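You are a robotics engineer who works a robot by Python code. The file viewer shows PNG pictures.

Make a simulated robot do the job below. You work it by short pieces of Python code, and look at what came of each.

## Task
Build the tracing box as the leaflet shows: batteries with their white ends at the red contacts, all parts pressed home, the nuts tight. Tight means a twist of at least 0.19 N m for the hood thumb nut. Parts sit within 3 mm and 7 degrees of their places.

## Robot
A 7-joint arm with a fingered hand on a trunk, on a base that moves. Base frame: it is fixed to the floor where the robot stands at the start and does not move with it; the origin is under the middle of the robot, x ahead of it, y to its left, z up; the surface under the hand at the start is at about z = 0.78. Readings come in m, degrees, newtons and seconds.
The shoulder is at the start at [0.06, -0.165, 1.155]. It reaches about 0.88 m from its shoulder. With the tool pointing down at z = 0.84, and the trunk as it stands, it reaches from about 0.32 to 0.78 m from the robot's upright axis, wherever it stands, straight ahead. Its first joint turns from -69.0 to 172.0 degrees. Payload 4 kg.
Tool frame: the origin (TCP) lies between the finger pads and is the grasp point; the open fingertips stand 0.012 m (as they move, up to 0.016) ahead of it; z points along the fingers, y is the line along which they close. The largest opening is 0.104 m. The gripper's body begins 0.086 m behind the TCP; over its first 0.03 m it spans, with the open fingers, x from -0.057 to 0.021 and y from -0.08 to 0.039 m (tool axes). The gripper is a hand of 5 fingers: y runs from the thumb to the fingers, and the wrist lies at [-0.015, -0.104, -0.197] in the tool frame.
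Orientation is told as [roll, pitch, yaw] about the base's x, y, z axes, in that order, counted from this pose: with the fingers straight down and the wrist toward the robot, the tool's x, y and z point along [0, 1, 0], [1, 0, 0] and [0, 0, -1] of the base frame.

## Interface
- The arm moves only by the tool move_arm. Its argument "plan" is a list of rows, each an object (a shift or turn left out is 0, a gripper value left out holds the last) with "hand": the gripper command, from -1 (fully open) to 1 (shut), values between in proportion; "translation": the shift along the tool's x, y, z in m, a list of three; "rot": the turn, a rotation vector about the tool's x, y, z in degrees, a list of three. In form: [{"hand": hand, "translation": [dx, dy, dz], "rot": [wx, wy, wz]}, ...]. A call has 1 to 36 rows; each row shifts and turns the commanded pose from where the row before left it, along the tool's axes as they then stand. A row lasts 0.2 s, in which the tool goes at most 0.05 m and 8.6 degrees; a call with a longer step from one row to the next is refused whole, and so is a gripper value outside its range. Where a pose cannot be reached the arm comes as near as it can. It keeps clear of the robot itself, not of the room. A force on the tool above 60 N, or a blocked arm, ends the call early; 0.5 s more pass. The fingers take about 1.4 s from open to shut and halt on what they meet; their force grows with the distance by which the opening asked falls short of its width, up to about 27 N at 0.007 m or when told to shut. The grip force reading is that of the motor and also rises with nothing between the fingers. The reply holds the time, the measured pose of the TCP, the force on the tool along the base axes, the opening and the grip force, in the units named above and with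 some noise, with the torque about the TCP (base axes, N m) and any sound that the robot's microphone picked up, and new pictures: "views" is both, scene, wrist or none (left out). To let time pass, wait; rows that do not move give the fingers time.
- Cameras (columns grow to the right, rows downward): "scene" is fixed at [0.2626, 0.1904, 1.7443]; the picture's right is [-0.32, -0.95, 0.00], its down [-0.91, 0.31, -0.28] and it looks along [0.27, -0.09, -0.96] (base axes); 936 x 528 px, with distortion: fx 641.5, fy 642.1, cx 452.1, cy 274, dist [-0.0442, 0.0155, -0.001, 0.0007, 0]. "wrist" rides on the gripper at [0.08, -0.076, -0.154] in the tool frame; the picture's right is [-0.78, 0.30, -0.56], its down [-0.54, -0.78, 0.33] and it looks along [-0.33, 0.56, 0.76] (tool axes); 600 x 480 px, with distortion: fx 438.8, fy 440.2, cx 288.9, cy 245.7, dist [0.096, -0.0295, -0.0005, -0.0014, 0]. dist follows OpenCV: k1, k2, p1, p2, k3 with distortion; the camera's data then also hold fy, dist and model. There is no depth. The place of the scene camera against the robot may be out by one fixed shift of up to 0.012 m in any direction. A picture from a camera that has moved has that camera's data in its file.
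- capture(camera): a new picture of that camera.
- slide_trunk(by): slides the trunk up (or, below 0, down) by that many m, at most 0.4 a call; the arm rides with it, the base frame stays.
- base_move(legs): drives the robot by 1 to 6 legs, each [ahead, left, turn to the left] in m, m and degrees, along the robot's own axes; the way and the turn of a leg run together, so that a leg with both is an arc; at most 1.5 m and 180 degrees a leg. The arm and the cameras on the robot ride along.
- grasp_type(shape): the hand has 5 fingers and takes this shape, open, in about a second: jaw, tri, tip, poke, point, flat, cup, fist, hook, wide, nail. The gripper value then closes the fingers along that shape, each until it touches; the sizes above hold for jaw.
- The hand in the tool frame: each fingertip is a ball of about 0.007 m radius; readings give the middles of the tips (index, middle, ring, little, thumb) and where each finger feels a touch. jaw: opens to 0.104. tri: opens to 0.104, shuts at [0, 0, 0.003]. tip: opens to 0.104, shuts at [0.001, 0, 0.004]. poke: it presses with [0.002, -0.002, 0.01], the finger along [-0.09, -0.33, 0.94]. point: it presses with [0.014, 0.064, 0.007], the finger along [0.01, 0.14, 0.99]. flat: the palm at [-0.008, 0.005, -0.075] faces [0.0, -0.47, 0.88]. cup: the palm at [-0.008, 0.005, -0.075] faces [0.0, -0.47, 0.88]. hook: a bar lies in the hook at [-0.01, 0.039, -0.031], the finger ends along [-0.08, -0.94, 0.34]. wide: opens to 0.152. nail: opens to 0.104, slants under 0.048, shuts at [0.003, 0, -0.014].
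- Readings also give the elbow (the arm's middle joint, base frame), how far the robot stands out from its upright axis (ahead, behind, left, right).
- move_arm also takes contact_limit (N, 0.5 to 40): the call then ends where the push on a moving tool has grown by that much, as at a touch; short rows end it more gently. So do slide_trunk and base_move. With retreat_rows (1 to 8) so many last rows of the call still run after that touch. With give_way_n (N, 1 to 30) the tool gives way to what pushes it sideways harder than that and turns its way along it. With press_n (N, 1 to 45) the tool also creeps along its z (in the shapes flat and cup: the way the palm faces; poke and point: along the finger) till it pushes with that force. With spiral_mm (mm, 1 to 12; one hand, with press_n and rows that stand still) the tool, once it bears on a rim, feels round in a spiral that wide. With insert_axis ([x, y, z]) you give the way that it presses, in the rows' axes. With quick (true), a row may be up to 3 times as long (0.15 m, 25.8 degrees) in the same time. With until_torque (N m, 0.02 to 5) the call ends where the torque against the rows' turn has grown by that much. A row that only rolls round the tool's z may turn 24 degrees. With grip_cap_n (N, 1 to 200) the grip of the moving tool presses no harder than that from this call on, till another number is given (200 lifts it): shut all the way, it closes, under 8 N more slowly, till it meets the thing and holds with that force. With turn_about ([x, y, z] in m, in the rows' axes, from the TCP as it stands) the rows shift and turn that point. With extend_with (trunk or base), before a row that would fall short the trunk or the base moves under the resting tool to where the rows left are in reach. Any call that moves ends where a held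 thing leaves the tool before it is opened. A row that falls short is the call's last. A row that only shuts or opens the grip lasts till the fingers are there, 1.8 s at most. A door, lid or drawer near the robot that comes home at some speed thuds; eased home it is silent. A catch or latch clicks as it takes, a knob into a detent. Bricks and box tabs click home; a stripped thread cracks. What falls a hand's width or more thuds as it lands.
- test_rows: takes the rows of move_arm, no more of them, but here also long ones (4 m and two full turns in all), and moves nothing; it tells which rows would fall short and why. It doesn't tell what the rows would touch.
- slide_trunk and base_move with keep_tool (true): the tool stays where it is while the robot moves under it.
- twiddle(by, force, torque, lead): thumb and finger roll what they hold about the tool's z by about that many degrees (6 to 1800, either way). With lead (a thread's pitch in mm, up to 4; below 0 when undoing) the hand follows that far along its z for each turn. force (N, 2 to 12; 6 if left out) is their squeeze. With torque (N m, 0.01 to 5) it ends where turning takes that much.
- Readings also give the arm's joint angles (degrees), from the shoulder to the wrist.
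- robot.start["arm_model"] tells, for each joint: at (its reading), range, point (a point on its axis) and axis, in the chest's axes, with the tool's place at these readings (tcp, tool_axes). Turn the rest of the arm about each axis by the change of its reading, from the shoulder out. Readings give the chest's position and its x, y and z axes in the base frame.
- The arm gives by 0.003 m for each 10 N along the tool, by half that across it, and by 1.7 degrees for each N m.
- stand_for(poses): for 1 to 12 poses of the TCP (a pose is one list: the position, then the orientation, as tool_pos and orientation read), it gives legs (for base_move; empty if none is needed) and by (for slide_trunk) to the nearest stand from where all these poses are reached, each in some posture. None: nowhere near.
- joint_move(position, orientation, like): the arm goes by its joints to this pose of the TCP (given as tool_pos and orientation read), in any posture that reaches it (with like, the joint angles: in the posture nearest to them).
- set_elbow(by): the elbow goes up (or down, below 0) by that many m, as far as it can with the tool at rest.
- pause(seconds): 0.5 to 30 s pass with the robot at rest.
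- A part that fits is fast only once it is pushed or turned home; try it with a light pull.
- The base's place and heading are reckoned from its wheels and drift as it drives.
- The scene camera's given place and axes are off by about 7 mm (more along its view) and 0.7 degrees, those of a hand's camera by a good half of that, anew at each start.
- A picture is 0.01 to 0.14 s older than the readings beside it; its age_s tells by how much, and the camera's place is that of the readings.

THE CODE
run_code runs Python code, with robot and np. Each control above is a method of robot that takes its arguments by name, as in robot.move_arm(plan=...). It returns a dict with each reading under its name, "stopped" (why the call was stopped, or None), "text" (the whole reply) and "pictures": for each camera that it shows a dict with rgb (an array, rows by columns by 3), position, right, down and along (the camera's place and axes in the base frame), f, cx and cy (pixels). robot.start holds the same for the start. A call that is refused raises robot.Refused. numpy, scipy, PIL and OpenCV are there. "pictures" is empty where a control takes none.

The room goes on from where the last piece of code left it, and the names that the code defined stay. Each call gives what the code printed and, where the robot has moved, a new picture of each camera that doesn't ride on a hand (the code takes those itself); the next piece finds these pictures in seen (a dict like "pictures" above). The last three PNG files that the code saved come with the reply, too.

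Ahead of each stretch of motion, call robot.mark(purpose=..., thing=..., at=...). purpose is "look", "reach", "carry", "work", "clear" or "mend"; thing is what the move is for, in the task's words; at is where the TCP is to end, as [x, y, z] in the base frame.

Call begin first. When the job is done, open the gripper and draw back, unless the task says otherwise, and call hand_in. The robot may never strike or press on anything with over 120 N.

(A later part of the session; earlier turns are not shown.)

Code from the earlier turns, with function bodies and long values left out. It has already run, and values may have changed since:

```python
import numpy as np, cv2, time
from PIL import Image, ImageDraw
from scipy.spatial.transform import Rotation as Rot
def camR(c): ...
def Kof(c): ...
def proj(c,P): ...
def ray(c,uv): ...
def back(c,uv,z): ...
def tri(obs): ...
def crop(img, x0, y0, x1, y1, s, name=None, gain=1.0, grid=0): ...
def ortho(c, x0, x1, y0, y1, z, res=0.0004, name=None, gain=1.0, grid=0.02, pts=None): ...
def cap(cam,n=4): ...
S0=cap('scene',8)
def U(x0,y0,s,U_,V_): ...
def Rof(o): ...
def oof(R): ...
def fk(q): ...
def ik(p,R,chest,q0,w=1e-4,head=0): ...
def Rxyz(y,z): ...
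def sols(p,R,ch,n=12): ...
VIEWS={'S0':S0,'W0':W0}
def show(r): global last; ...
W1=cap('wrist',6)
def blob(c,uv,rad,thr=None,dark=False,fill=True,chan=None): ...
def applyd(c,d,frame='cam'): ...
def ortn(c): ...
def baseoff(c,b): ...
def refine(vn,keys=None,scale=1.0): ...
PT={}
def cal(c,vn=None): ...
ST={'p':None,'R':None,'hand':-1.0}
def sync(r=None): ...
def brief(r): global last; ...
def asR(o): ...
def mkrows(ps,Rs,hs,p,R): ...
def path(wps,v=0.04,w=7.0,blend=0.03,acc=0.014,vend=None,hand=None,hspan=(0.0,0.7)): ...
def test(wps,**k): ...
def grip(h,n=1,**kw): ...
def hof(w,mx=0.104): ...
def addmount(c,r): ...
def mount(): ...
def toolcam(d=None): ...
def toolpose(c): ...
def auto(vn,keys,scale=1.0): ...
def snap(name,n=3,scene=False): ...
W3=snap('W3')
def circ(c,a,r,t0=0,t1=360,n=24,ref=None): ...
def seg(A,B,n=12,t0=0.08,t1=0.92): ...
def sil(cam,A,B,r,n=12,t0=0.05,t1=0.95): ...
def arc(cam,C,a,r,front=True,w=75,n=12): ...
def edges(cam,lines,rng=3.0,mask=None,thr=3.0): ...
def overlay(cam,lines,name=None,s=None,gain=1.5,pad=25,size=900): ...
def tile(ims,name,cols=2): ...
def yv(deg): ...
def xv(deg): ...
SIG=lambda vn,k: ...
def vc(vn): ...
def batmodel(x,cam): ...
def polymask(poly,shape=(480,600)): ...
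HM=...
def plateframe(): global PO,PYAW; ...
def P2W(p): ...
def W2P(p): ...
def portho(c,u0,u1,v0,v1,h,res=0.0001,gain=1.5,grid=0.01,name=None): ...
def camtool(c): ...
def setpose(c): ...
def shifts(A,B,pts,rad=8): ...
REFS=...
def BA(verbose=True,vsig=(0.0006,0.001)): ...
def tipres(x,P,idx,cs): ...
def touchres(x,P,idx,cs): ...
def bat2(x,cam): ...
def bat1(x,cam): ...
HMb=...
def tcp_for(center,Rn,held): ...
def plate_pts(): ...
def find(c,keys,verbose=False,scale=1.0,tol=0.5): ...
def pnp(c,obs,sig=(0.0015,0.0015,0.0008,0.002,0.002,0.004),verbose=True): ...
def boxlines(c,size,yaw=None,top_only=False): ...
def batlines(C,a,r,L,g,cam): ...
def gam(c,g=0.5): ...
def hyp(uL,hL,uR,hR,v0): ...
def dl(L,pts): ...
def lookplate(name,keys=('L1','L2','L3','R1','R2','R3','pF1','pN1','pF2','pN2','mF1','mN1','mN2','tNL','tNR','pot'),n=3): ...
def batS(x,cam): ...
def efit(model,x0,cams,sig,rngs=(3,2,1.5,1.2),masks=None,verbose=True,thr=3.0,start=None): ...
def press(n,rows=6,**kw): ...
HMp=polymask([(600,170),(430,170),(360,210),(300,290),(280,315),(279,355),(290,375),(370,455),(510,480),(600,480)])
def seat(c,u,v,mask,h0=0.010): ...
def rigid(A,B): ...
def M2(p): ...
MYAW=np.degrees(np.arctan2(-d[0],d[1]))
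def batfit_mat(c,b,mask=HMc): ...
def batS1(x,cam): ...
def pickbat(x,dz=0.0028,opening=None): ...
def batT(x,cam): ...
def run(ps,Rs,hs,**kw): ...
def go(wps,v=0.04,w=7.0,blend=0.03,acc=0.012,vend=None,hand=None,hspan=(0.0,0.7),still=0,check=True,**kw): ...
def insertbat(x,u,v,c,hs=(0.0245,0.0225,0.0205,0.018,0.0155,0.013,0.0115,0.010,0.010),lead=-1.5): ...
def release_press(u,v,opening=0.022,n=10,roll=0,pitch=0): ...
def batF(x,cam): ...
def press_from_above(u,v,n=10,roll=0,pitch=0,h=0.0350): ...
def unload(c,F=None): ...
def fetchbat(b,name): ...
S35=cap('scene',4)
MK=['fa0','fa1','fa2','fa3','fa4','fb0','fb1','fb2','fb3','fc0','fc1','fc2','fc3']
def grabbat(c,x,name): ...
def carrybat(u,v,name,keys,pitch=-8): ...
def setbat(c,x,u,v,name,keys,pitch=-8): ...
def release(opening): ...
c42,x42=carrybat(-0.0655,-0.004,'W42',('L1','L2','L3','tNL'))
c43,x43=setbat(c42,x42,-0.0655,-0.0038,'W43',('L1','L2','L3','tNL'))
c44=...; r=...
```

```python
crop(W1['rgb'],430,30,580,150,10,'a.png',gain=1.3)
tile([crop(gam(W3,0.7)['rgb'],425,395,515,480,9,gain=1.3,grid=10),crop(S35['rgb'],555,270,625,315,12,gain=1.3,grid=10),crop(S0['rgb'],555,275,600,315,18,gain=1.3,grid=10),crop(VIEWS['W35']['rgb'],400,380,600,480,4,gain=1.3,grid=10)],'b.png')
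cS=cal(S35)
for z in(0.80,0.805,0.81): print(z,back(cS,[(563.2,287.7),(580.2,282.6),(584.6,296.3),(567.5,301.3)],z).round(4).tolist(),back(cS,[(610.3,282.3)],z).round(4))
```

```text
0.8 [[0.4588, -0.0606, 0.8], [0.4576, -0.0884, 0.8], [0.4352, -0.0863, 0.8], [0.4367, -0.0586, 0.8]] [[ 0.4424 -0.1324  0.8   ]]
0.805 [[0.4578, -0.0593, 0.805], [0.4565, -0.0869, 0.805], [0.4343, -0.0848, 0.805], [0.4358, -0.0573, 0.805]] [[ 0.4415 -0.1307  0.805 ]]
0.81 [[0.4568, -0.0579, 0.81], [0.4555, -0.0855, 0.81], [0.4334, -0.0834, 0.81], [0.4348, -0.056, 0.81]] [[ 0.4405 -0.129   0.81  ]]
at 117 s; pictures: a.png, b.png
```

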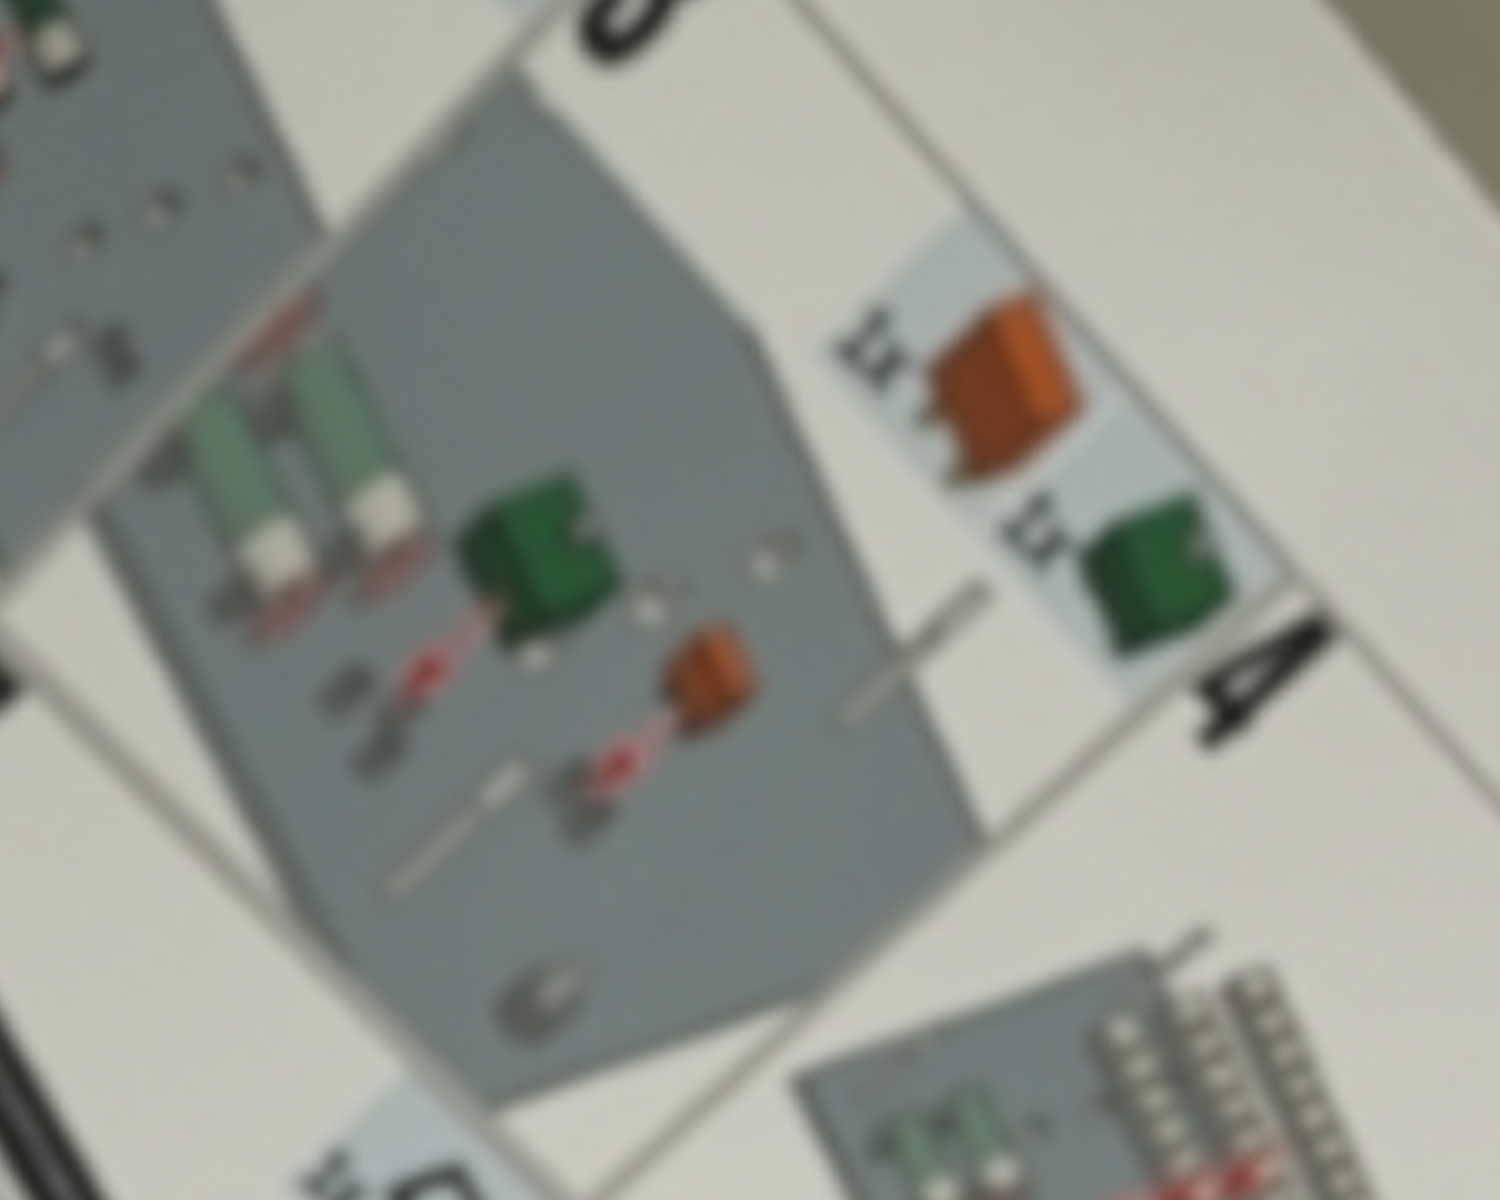

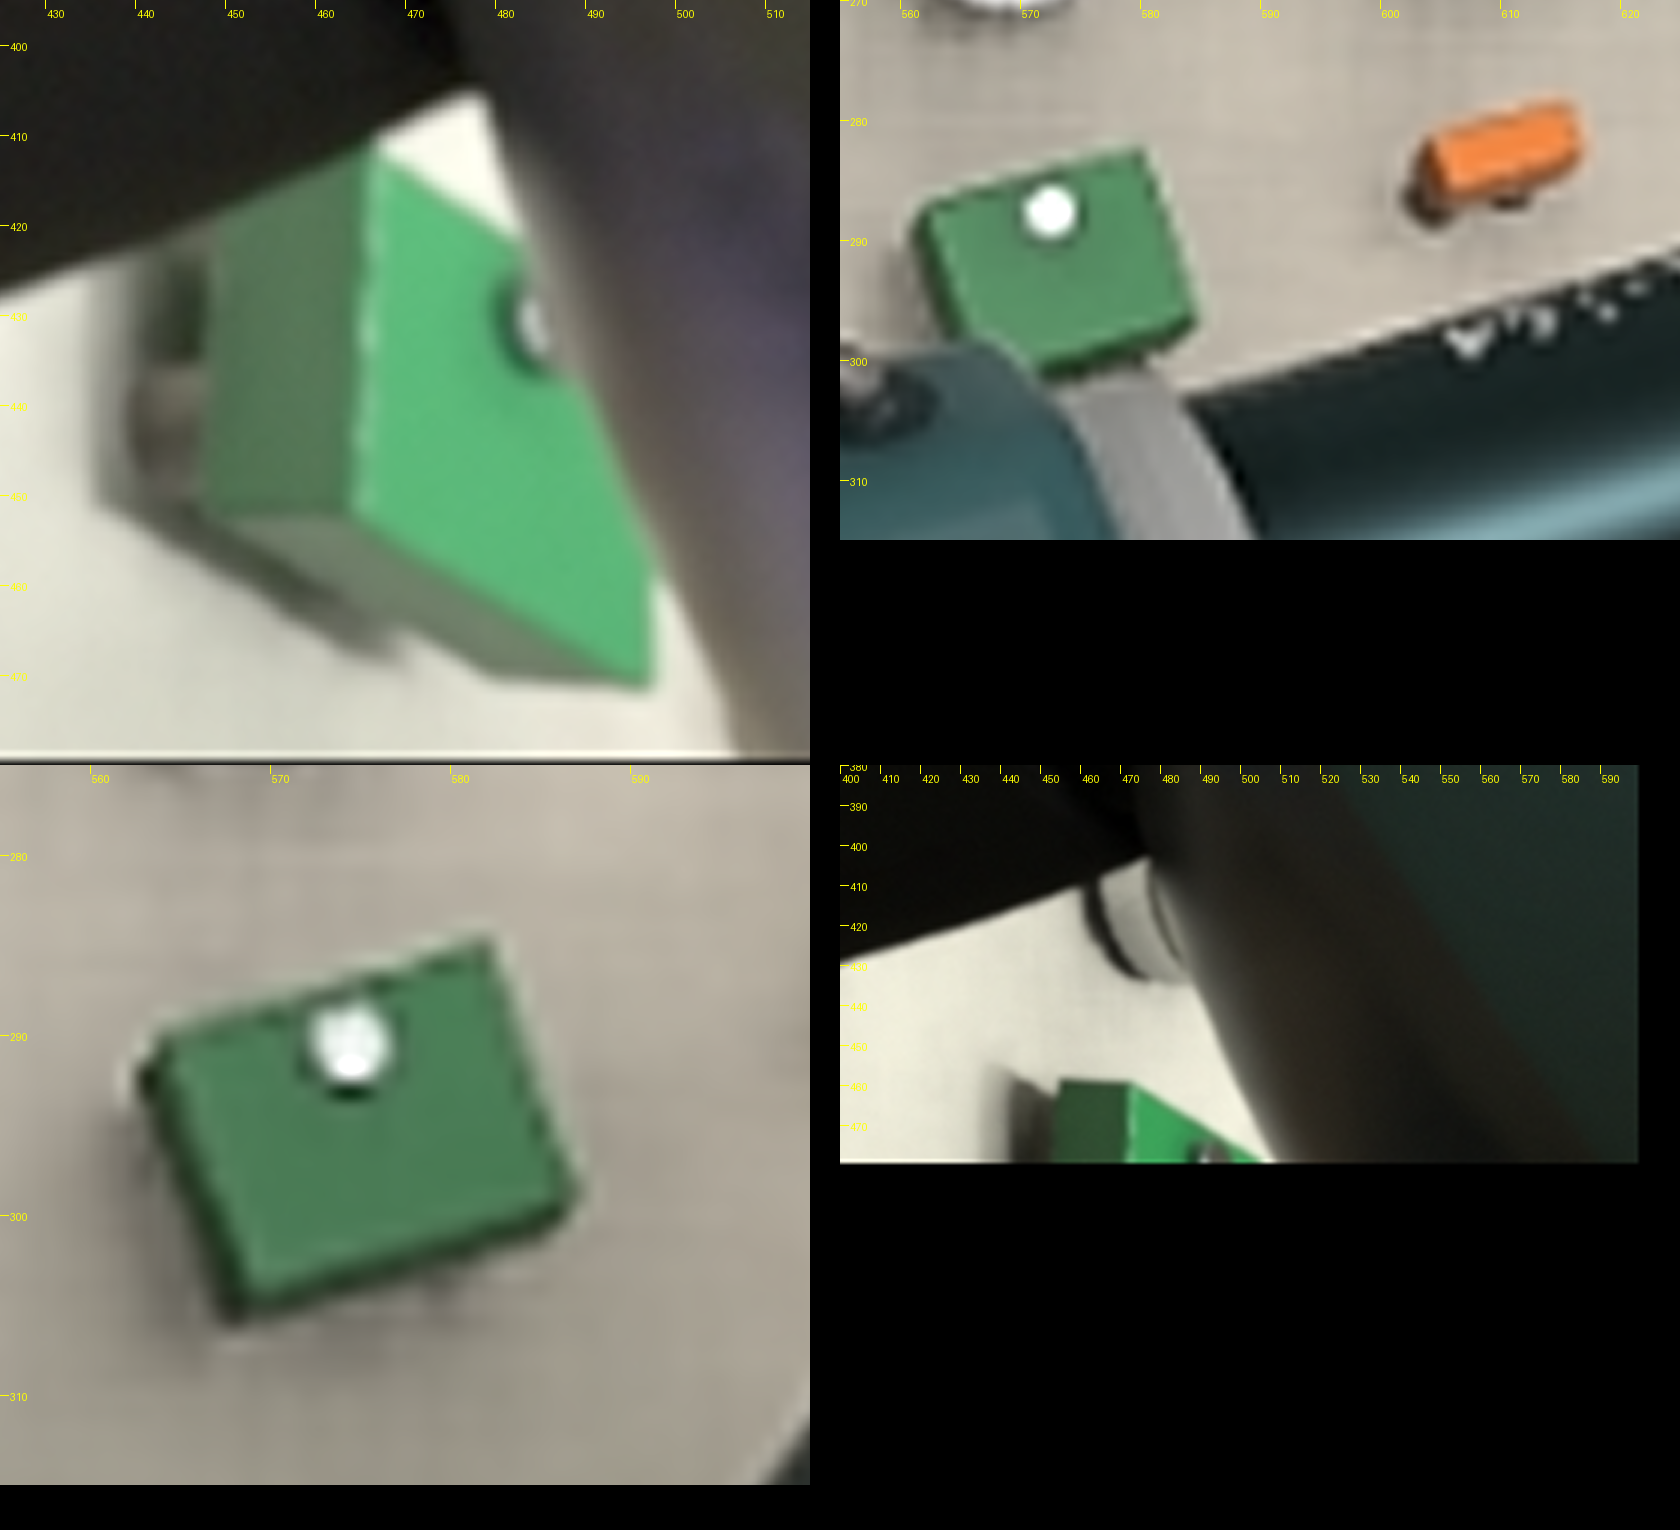

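```python
lib9=r'''
def boxvis(cam,C,Rb,size,n=8,skip_bottom=False,t0=0.15,t1=0.85):
    """edges of a box that face the camera; fixed list judged from cam at first use"""
    C=np.asarray(C); h=np.asarray(size)/2; d=Rb.T@(cam['position']-C); L=[]
    for ax in range(3):
        a,b=[i for i in range(3) if i!=ax]
        for sa in(-1,1):
            for sb in(-1,1):
                if not(sa*d[a]>0.012 or sb*d[b]>0.012): continue
                if skip_bottom and ((a==2 and sa<0) or (b==2 and sb<0)): continue
                e=np.zeros(3);e[a]=sa*h[a];e[b]=sb*h[b];f=np.zeros(3);f[ax]=h[ax]
                m=max(3,int(n*size[ax]/0.02))
                L.append(seg(C+Rb@(e-f),C+Rb@(e+f),min(m,40),min(t0,0.003/size[ax]),max(t1,1-0.003/size[ax])))
    return L
def Rzyx(yaw,pitch=0,roll=0): return Rot.from_euler('xyz',[roll,pitch,yaw],degrees=True).as_matrix()
'''
open('lib9.py','w').write(lib9); exec(lib9)
def gbox(x,cam): return boxvis(cam,[x[0],x[1],x[2]-x[6]/2],Rzyx(x[3]),x[4:7])
mW3=polymask([(420,400),(420,430),(468,409),(478,400),(482,420),(497,455),(505,480),(600,480),(600,400)])
xg=efit(gbox,[0.440,-0.0735,0.808,-3.4,0.022,0.028,0.010],[vc('S0'),gam(vc('W3'),0.8)],[.003,.003,.004,2,.002,.002,.003],masks=[None,mW3],rngs=(5,3,2,1.5))
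tile([overlay(vc('S0'),gbox(xg,vc('S0')),size=700),overlay(vc('W3'),gbox(xg,vc('W3')),size=700)],'a.png')
G0=M2(xg[:3]); print(G0)
```

```text
efit n [70, 53] med px 0.18 [ 0.4409 -0.0718  0.8087 -2.2893  0.0236  0.0296  0.0124]
[ 0.44590049 -0.07052272  0.80869002]
at 117 s; pictures: a.png
```

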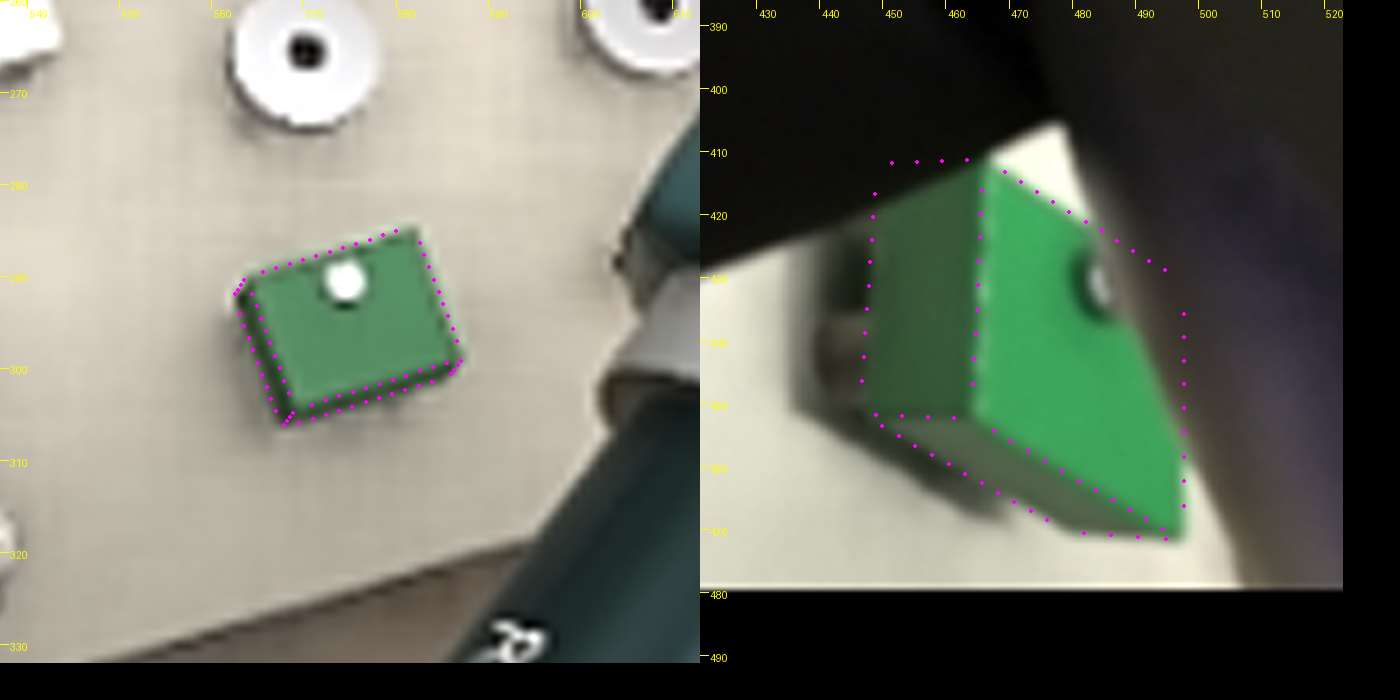

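```python
import os, inspect
import dis
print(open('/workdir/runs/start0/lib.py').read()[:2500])
print(os.listdir('/workdir/runs/start0/pics')[:5], len(os.listdir('/workdir/runs/start0/pics')))
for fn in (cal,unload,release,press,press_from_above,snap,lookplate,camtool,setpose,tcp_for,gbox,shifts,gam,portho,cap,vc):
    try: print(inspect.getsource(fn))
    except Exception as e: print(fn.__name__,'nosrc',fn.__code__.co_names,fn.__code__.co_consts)
S=cap('scene',4); Image.fromarray(np.clip(np.asarray(S['rgb'])*1.3,0,255).astype(np.uint8)).resize((1872,1056),Image.LANCZOS).save('a.png')
```

```text
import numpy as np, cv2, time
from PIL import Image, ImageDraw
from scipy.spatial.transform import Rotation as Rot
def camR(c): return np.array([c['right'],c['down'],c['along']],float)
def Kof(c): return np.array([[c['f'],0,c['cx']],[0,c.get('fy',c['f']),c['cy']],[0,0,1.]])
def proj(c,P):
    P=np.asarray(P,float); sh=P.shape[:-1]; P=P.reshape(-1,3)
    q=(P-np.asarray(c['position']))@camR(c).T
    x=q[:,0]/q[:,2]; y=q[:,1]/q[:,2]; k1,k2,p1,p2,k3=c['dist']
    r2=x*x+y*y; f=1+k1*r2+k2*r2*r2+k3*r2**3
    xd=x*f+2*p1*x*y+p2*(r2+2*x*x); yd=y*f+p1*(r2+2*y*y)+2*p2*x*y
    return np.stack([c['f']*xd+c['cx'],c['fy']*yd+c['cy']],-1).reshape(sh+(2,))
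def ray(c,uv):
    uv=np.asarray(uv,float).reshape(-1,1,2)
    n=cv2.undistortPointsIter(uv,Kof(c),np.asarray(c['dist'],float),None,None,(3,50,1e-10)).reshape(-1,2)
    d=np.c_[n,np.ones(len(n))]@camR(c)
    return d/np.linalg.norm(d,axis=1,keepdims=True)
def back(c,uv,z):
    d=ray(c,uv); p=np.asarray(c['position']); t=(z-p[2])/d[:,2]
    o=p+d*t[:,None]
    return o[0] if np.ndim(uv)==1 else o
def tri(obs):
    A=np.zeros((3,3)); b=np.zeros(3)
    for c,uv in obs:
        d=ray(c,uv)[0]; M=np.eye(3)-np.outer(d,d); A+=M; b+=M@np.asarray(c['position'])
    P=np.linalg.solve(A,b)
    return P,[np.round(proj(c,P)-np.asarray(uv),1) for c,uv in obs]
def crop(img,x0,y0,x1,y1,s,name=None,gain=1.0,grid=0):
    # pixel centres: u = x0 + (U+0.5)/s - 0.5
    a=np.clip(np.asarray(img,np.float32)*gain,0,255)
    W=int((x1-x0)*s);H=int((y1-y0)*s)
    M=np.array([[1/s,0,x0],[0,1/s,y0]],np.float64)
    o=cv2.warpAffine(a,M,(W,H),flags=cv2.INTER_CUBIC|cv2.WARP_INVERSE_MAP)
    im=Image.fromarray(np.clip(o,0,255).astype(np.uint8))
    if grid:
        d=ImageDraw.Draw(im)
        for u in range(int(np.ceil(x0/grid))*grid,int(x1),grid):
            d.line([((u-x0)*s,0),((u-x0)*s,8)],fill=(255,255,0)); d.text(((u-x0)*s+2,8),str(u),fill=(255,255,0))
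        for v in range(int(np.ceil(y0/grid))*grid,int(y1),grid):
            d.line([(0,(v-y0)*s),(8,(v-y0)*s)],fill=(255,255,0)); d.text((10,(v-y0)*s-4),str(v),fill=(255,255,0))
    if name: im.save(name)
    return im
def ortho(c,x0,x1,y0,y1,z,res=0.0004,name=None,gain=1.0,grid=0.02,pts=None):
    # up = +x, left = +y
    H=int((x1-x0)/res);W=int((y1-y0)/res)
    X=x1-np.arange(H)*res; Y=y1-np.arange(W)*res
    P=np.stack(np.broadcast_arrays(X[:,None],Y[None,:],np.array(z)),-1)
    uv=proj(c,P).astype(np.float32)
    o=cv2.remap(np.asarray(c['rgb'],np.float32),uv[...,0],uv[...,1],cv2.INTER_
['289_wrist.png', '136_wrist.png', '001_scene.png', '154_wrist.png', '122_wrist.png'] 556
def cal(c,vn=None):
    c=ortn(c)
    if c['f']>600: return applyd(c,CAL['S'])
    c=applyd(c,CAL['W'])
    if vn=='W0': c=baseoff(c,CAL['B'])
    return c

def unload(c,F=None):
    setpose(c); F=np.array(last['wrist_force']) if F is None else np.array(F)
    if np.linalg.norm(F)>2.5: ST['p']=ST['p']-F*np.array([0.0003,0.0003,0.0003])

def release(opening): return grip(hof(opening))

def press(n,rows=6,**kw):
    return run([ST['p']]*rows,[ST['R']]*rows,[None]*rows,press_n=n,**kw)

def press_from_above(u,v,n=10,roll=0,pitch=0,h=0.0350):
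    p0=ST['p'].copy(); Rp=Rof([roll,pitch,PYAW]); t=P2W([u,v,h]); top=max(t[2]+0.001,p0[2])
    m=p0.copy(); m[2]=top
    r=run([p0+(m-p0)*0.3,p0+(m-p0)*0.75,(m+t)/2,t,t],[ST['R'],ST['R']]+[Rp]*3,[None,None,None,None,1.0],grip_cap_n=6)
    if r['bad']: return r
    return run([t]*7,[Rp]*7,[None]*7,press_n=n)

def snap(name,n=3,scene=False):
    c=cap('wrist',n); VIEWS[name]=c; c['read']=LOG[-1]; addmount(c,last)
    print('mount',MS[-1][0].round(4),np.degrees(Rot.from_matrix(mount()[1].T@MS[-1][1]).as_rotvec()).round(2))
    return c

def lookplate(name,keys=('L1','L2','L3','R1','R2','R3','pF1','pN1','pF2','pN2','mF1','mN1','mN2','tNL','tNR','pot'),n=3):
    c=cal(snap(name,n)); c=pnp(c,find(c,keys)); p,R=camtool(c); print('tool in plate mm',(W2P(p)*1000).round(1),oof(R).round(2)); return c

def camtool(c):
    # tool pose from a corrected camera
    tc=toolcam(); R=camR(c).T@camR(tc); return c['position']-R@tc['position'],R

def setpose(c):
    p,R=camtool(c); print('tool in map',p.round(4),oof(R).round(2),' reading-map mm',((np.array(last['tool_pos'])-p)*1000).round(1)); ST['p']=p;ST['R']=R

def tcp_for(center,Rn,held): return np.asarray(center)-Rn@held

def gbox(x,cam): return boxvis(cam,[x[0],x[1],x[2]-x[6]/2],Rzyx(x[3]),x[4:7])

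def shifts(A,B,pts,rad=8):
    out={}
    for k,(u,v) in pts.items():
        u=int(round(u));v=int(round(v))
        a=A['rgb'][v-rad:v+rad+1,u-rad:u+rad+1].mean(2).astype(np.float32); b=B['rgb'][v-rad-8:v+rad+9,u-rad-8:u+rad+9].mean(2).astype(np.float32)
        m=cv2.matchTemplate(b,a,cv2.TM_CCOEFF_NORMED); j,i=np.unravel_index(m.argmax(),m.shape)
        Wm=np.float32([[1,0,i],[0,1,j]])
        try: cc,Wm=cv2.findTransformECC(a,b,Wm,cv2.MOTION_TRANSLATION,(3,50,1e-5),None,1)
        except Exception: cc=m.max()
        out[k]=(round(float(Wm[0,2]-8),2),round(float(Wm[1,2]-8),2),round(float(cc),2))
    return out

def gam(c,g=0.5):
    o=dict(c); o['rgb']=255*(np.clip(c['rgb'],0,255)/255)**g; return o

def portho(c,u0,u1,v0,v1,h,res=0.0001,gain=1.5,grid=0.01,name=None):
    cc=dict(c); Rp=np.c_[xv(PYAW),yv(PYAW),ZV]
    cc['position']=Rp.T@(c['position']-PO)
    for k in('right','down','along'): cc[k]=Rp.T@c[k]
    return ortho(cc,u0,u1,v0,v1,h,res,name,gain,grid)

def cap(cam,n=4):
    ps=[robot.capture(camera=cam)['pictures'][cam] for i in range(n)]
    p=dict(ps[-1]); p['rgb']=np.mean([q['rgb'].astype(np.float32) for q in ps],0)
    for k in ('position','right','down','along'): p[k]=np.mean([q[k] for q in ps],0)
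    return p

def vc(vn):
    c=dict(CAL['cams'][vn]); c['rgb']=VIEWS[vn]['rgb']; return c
at 117 s; pictures: a.png
```

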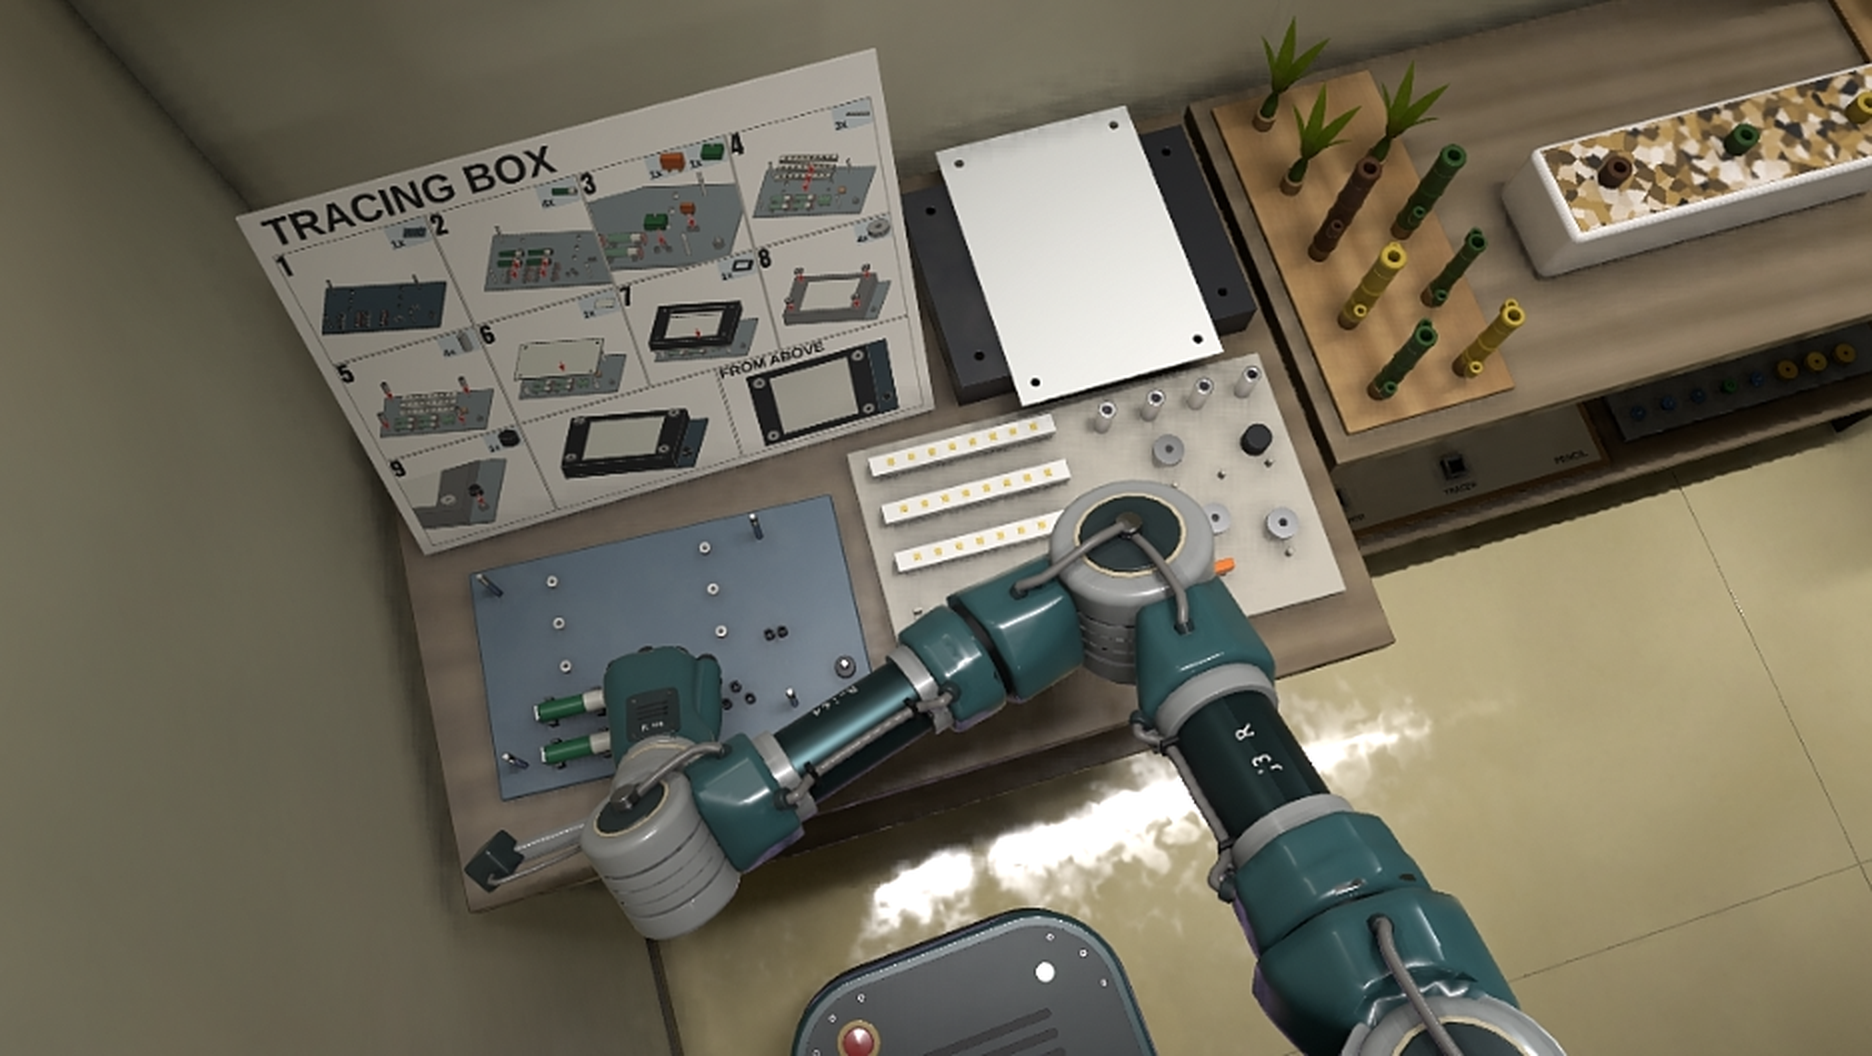

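```python
print('MK',MK); print('xg',xg,'G0',G0); print(REFS); print({k:np.round(v,4).tolist() for k,v in PT.items()})
ims=[]
for vn in ('W0','W3'):
    ims.append(Image.fromarray(np.clip(gam(VIEWS[vn],0.7)['rgb'],0,255).astype(np.uint8)).resize((1200,960),Image.LANCZOS))
ims[0].save('a.png'); ims[1].save('b.png')
crop(VIEWS['S0']['rgb'],285,60,385,145,10,'c.png',1.4)
```

```text
MK ['fa0', 'fa1', 'fa2', 'fa3', 'fa4', 'fb0', 'fb1', 'fb2', 'fb3', 'fc0', 'fc1', 'fc2', 'fc3']
xg [ 0.4408721  -0.0718329   0.80869002 -2.28930566  0.02355991  0.02955455
  0.01237305] G0 [ 0.44590049 -0.07052272  0.80869002]
{'matFL': (425, 233), 'da0': (445, 236), 'da7': (516, 216), 'dc0': (460, 283), 'sp1': (552, 208), 'sp4': (624, 188), 'knob': (628, 220), 'nut': (570, 265), 'green': (575, 294), 'L1': (276, 290), 'pot': (422, 332), 'diff': (517, 190), 'hood': (489, 177), 'leaf': (447, 200)}
{'L1': [0.604, 0.3582, 0.7969], 'L2': [0.5701, 0.3619, 0.7969], 'L3': [0.5362, 0.3657, 0.7969], 'R1': [0.5907, 0.2387, 0.7969], 'R2': [0.5569, 0.2424, 0.7969], 'R3': [0.5229, 0.2463, 0.7969], 'cFL': [0.6335, 0.4195, 0.7891], 'cFR': [0.6011, 0.1325, 0.7891], 'cNL': [0.4559, 0.4389, 0.7891], 'mF1': [0.5052, 0.3762, 0.7891], 'mF2': [0.4983, 0.3145, 0.7891], 'mN1': [0.4733, 0.3796, 0.7891], 'mN2': [0.4663, 0.3178, 0.7892], 'pF1': [0.504, 0.3593, 0.7891], 'pF2': [0.4972, 0.2975, 0.7891], 'pN1': [0.4721, 0.3628, 0.7891], 'pN2': [0.4653, 0.3011, 0.7891], 'pot': [0.4656, 0.166, 0.807], 'tFL': [0.6106, 0.401, 0.8382], 'tFR': [0.5882, 0.1958, 0.8382], 'tNL': [0.4755, 0.4157, 0.8382], 'tNR': [0.4526, 0.2106, 0.8382], 'da0': [0.597, 0.0826, 0.8068], 'da1': [0.596, 0.066, 0.8068], 'da2': [0.5951, 0.0494, 0.8068], 'da3': [0.5941, 0.0329, 0.8068], 'da4': [0.5931, 0.0164, 0.8068], 'db0': [0.557, 0.0849, 0.8068], 'db1':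 [0.556, 0.0683, 0.8068], 'db2': [0.555, 0.0518, 0.8068], 'dc0': [0.517, 0.0872, 0.8068], 'dc1': [0.516, 0.0707, 0.8068], 'da5': [0.6008, -0.0064, 0.7957], 'da6': [0.5998, -0.0229, 0.7957], 'da7': [0.5991, -0.0398, 0.7957], 'db3': [0.5539, 0.0352, 0.8068], 'db4': [0.5615, 0.0125, 0.7957], 'db5': [0.552, 0.0021, 0.8068], 'db6': [0.5512, -0.0145, 0.8068], 'db7': [0.5501, -0.031, 0.8068], 'dc2': [0.5151, 0.0542, 0.8068], 'dc3': [0.5141, 0.0376, 0.8068], 'dc4': [0.5132, 0.0209, 0.8068], 'dc5': [0.5121, 0.0044, 0.8068], 'dc6': [0.5112, -0.0121, 0.8068], 'dc7': [0.5102, -0.0286, 0.8068], 'G1': [0.469, 0.2595, 0.7966], 'G2': [0.4791, 0.249, 0.7966], 'G3': [0.467, 0.2416, 0.7966], 'O1': [0.5092, 0.2127, 0.7966], 'O2': [0.508, 0.2027, 0.7966], 'cmF': [0.621, 0.1129, 0.7891], 'cmN': [0.412, 0.1252, 0.7891], 'ea0': [0.6007, 0.0814, 0.8068], 'ea1': [0.5995, 0.065, 0.8068], 'ea2': [0.5984, 0.0484, 0.8068], 'ea3': [0.5973, 0.0319, 0.8068], 'ea4': [0.5962, 0.0153, 0.8068], 'eb0': [0.5607, 0.0842, 0.8068], 'eb1': [0.5595, 0.0676, 0.8068], 'eb2': [0.5584, 0.0511, 0.8068], 'ec0': [0.5207, 0.0869, 0.8068], 'ec1': [0.5196, 0.0703, 0.8068], 'fa0': [0.6058, 0.0801, 0.8068], 'fa1': [0.6044, 0.0635, 0.8068], 'fa2': [0.6029, 0.0471, 0.8068], 'fa3': [0.6016, 0.0306, 0.8068], 'fa4': [0.6, 0.0141, 0.8068], 'fa5': [0.5987, -0.0025, 0.8068], 'fa6': [0.5975, -0.019, 0.8068], 'fa7': [0.5959, -0.0357, 0.8068], 'fb0': [0.5657, 0.0833, 0.8068], 'fb1': [0.5643, 0.0669, 0.8068], 'fb2': [0.5629, 0.0503, 0.8068], 'fb3': [0.5616, 0.0338, 0.8068], 'fb4': [0.5602, 0.0173, 0.8068], 'fb5': [0.5589, 0.0008, 0.8068], 'fb6': [0.5574, -0.0158, 0.8068], 'fb7': [0.5561, -0.0323, 0.8068], 'fc0': [0.5259, 0.0867, 0.8068], 'fc1': [0.5245, 0.0702, 0.8068], 'fc2': [0.5231, 0.0535, 0.8068], 'fc3': [0.5217, 0.0371, 0.8068], 'fc4':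 [0.5204, 0.0207, 0.8068], 'fc5': [0.519, 0.004, 0.8068], 'fc6': [0.5177, -0.0125, 0.8068], 'fc7': [0.5163, -0.0291, 0.8068]}
at 117 s; pictures: a.png, b.png, c.png
```

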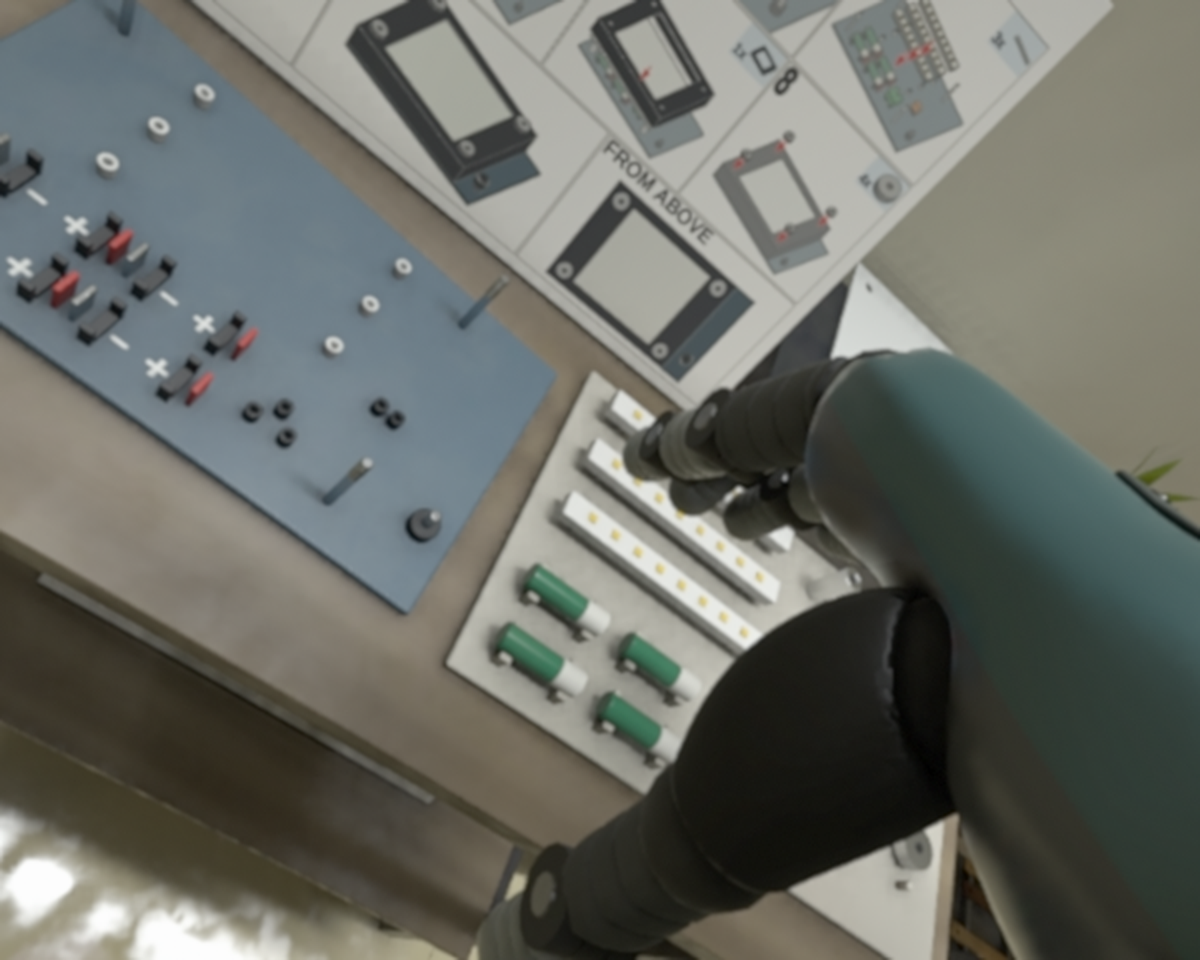

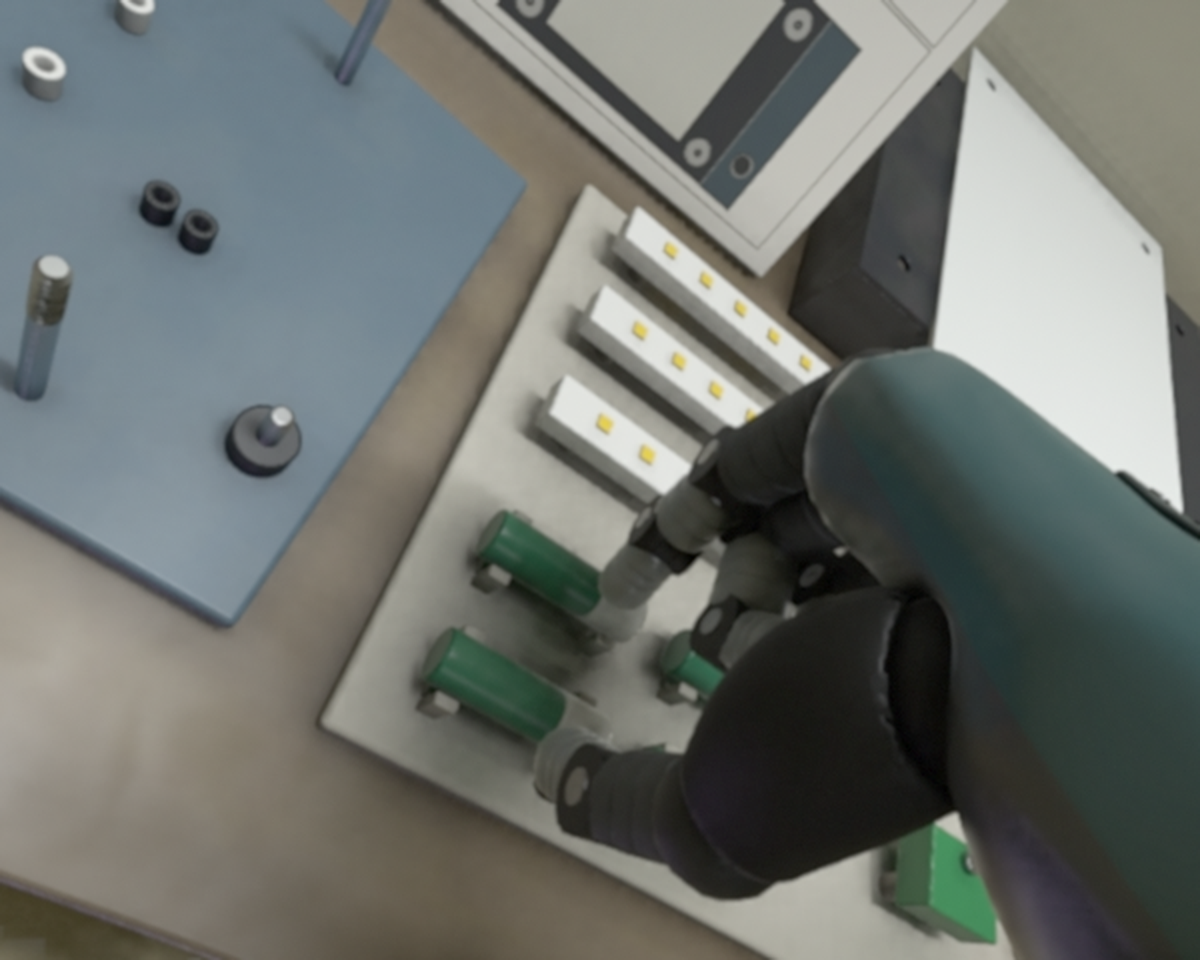

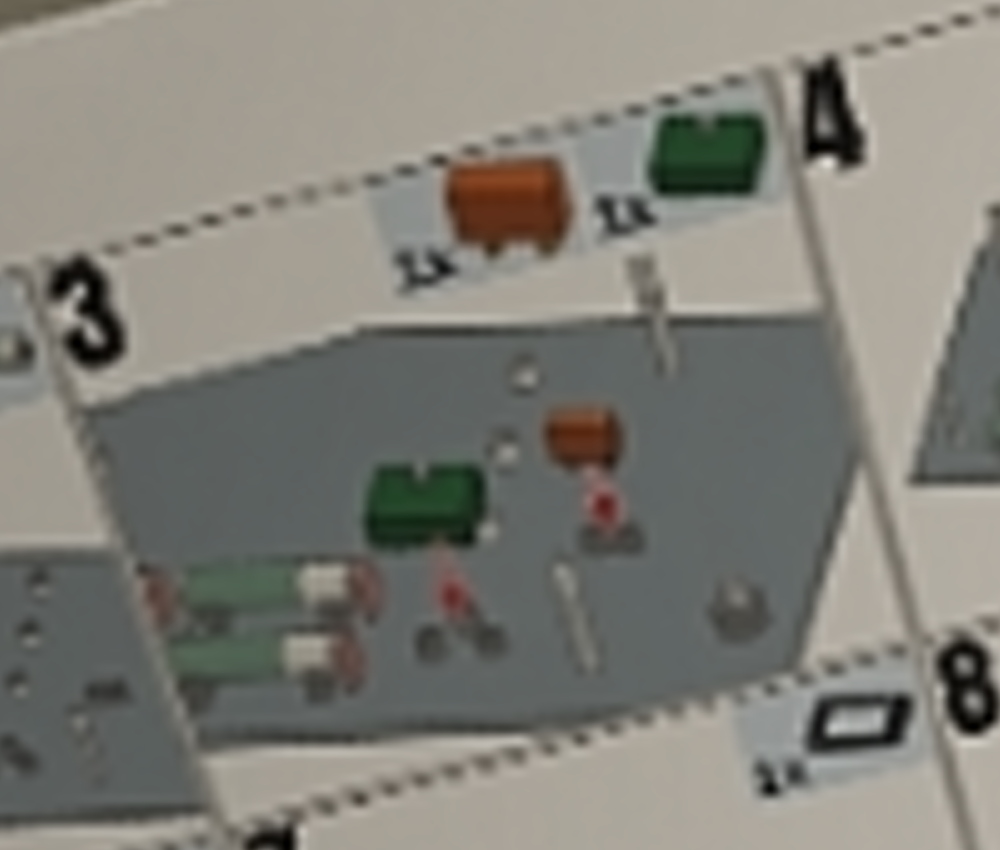

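```python
unload(c44)
robot.mark(purpose='reach',thing='green module',at=[float(G0[0]),float(G0[1]),0.806])
r=go([([ST['p'][0]+0.002,ST['p'][1],0.866],None),([0.485,0.15,0.866],[0,0,MYAW]),([0.470,-0.02,0.848],[0,0,MYAW]),([G0[0],G0[1],0.827],[0,0,MYAW])],blend=0.035,hand=hof(0.038),hspan=(0.15,0.7),still=1)
c45=cal(snap('W45',4))
Image.fromarray(np.clip(gam(c45,0.7)['rgb'],0,255).astype(np.uint8)).resize((1200,960),Image.LANCZOS).save('a.png')
print(find(c45,[k for k in PT if k[0]=='f']))
```

```text
tool in map [0.4666 0.3063 0.8144] [-0.11 -1.85 -6.26]  reading-map mm [-1.1 -1.2 -0.8]
time_s: 120.7 | tool_pos: [0.4403, -0.0711, 0.8223] | orientation: [0.0, -0.1, -5.0] | wrist_force: [-0.1, 0.7, 0.1] | torque: [0.0, -0.02, -0.02] | opening: 0.0379 | gripper_force: 0.0 | fingertips: [[0.0, 0.0262, 0.0042], [-0.0087, -0.0028, -0.0468], [-0.025, -0.0068, -0.0549], [-0.036, -0.0079, -0.0625], [0.0001, -0.0272, 0.0033]] | joint angles: [61.0, 81.0, -91.4, 139.3, 25.2, -64.1, 81.4] | elbow: [0.1754, -0.3347, 1.1145] | joints allow a turn about the tool's z of: [90.0, -240.0]
   err mm [-5.6 -0.6 -4.7] deg [-0.01 -0.1  -0.28]
mount [ 0.0809 -0.076  -0.1549] [-0.04  0.    0.07]
{'fa3': array([207.88211276,   7.45362514]), 'fa4': array([231.92685937,  28.39783058]), 'fa5': array([254.87959991,  48.3072436 ]), 'fa6': array([276.65537046,  67.10754788]), 'fa7': array([297.37657665,  84.95299563]), 'fb2': array([149.95305604,  22.59416969]), 'fb3': array([178.70836093,  45.82403294]), 'fb4': array([205.78279816,  67.63798152]), 'fb5': array([231.30853415,  88.10739765]), 'fb6': array([255.50368261, 107.49074479]), 'fb7': array([278.44428439, 125.81367671]), 'fc0': array([37.08063383, 13.33935803]), 'fc1': array([75.20756131, 41.30634422]), 'fc2': array([110.59974407,  67.24503237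]), 'fc3': array([143.60244146,  91.38271675]), 'fc4': array([174.36628405, 113.90699714]), 'fc5': array([203.19546901, 134.97889446]), 'fc6': array([230.32444709, 154.79238159]), 'fc7': array([256.00461503, 173.43200663])}
at 121 s; pictures: scene, a.png
```

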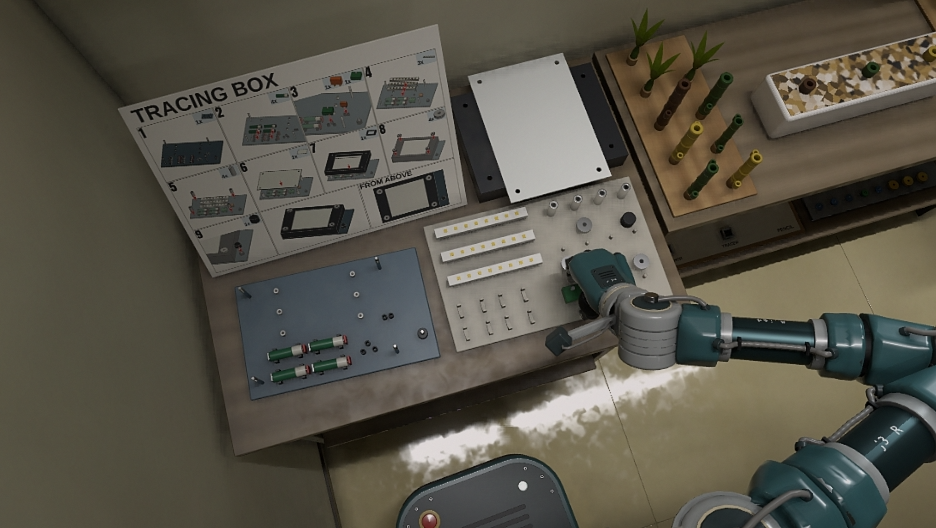

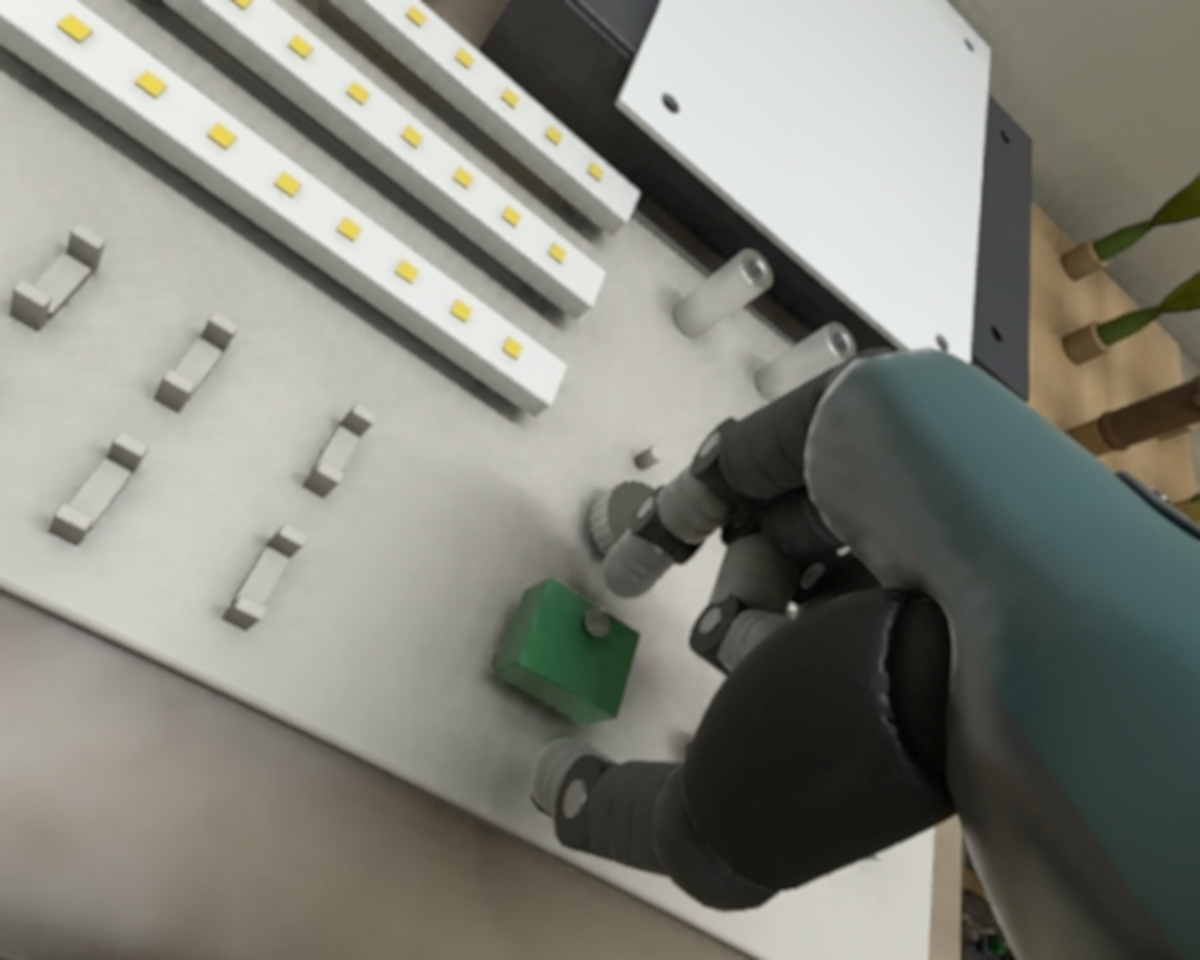

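```python
FK=[k for k in PT if k[0]=='f']
c45=pnp(cal(VIEWS['W45']),find(c45,FK),sig=(0.003,0.003,0.002,0.002,0.002,0.004)); p,R=camtool(c45); print(p,oof(R))
x0=np.r_[G0,-4.5,0.0236,0.0296,0.0124]
overlay(gam(c45,0.6),gbox(x0,c45),'b.png',gain=1.3,size=1000,pad=30)
xg2=efit(gbox,x0,[gam(c45,0.6)],[.003,.003,.0005,3,.001,.001,.001],masks=[HM],rngs=(6,4,3,2,1.5),thr=1.5)
overlay(gam(c45,0.6),gbox(xg2,c45),'a.png',gain=1.3,size=1000,pad=30)
```

```text
pnp shift mm [-0.4 -0.4 -1. ] deg [-0.01  0.05 -0.04] {'fa3': 0.2, 'fa4': 0.1, 'fa5': 0.0, 'fa6': 0.1, 'fa7': 0.2, 'fb2': 0.2, 'fb3': 0.0, 'fb4': 0.1, 'fb5': 0.1, 'fb6': 0.1, 'fb7': 0.0, 'fc0': 0.1, 'fc1': 0.2, 'fc2': 0.2, 'fc3': 0.0, 'fc4': 0.2, 'fc5': 0.1, 'fc6': 0.1, 'fc7': 0.1}
[ 0.43984147 -0.07074426  0.82202019] [ 0.0147509  -0.04488392 -5.12100688]
efit n [66] med px 0.21 [ 0.4459 -0.0706  0.8087 -5.0222  0.0232  0.0293  0.0129]
at 121 s; pictures: b.png, a.png
```

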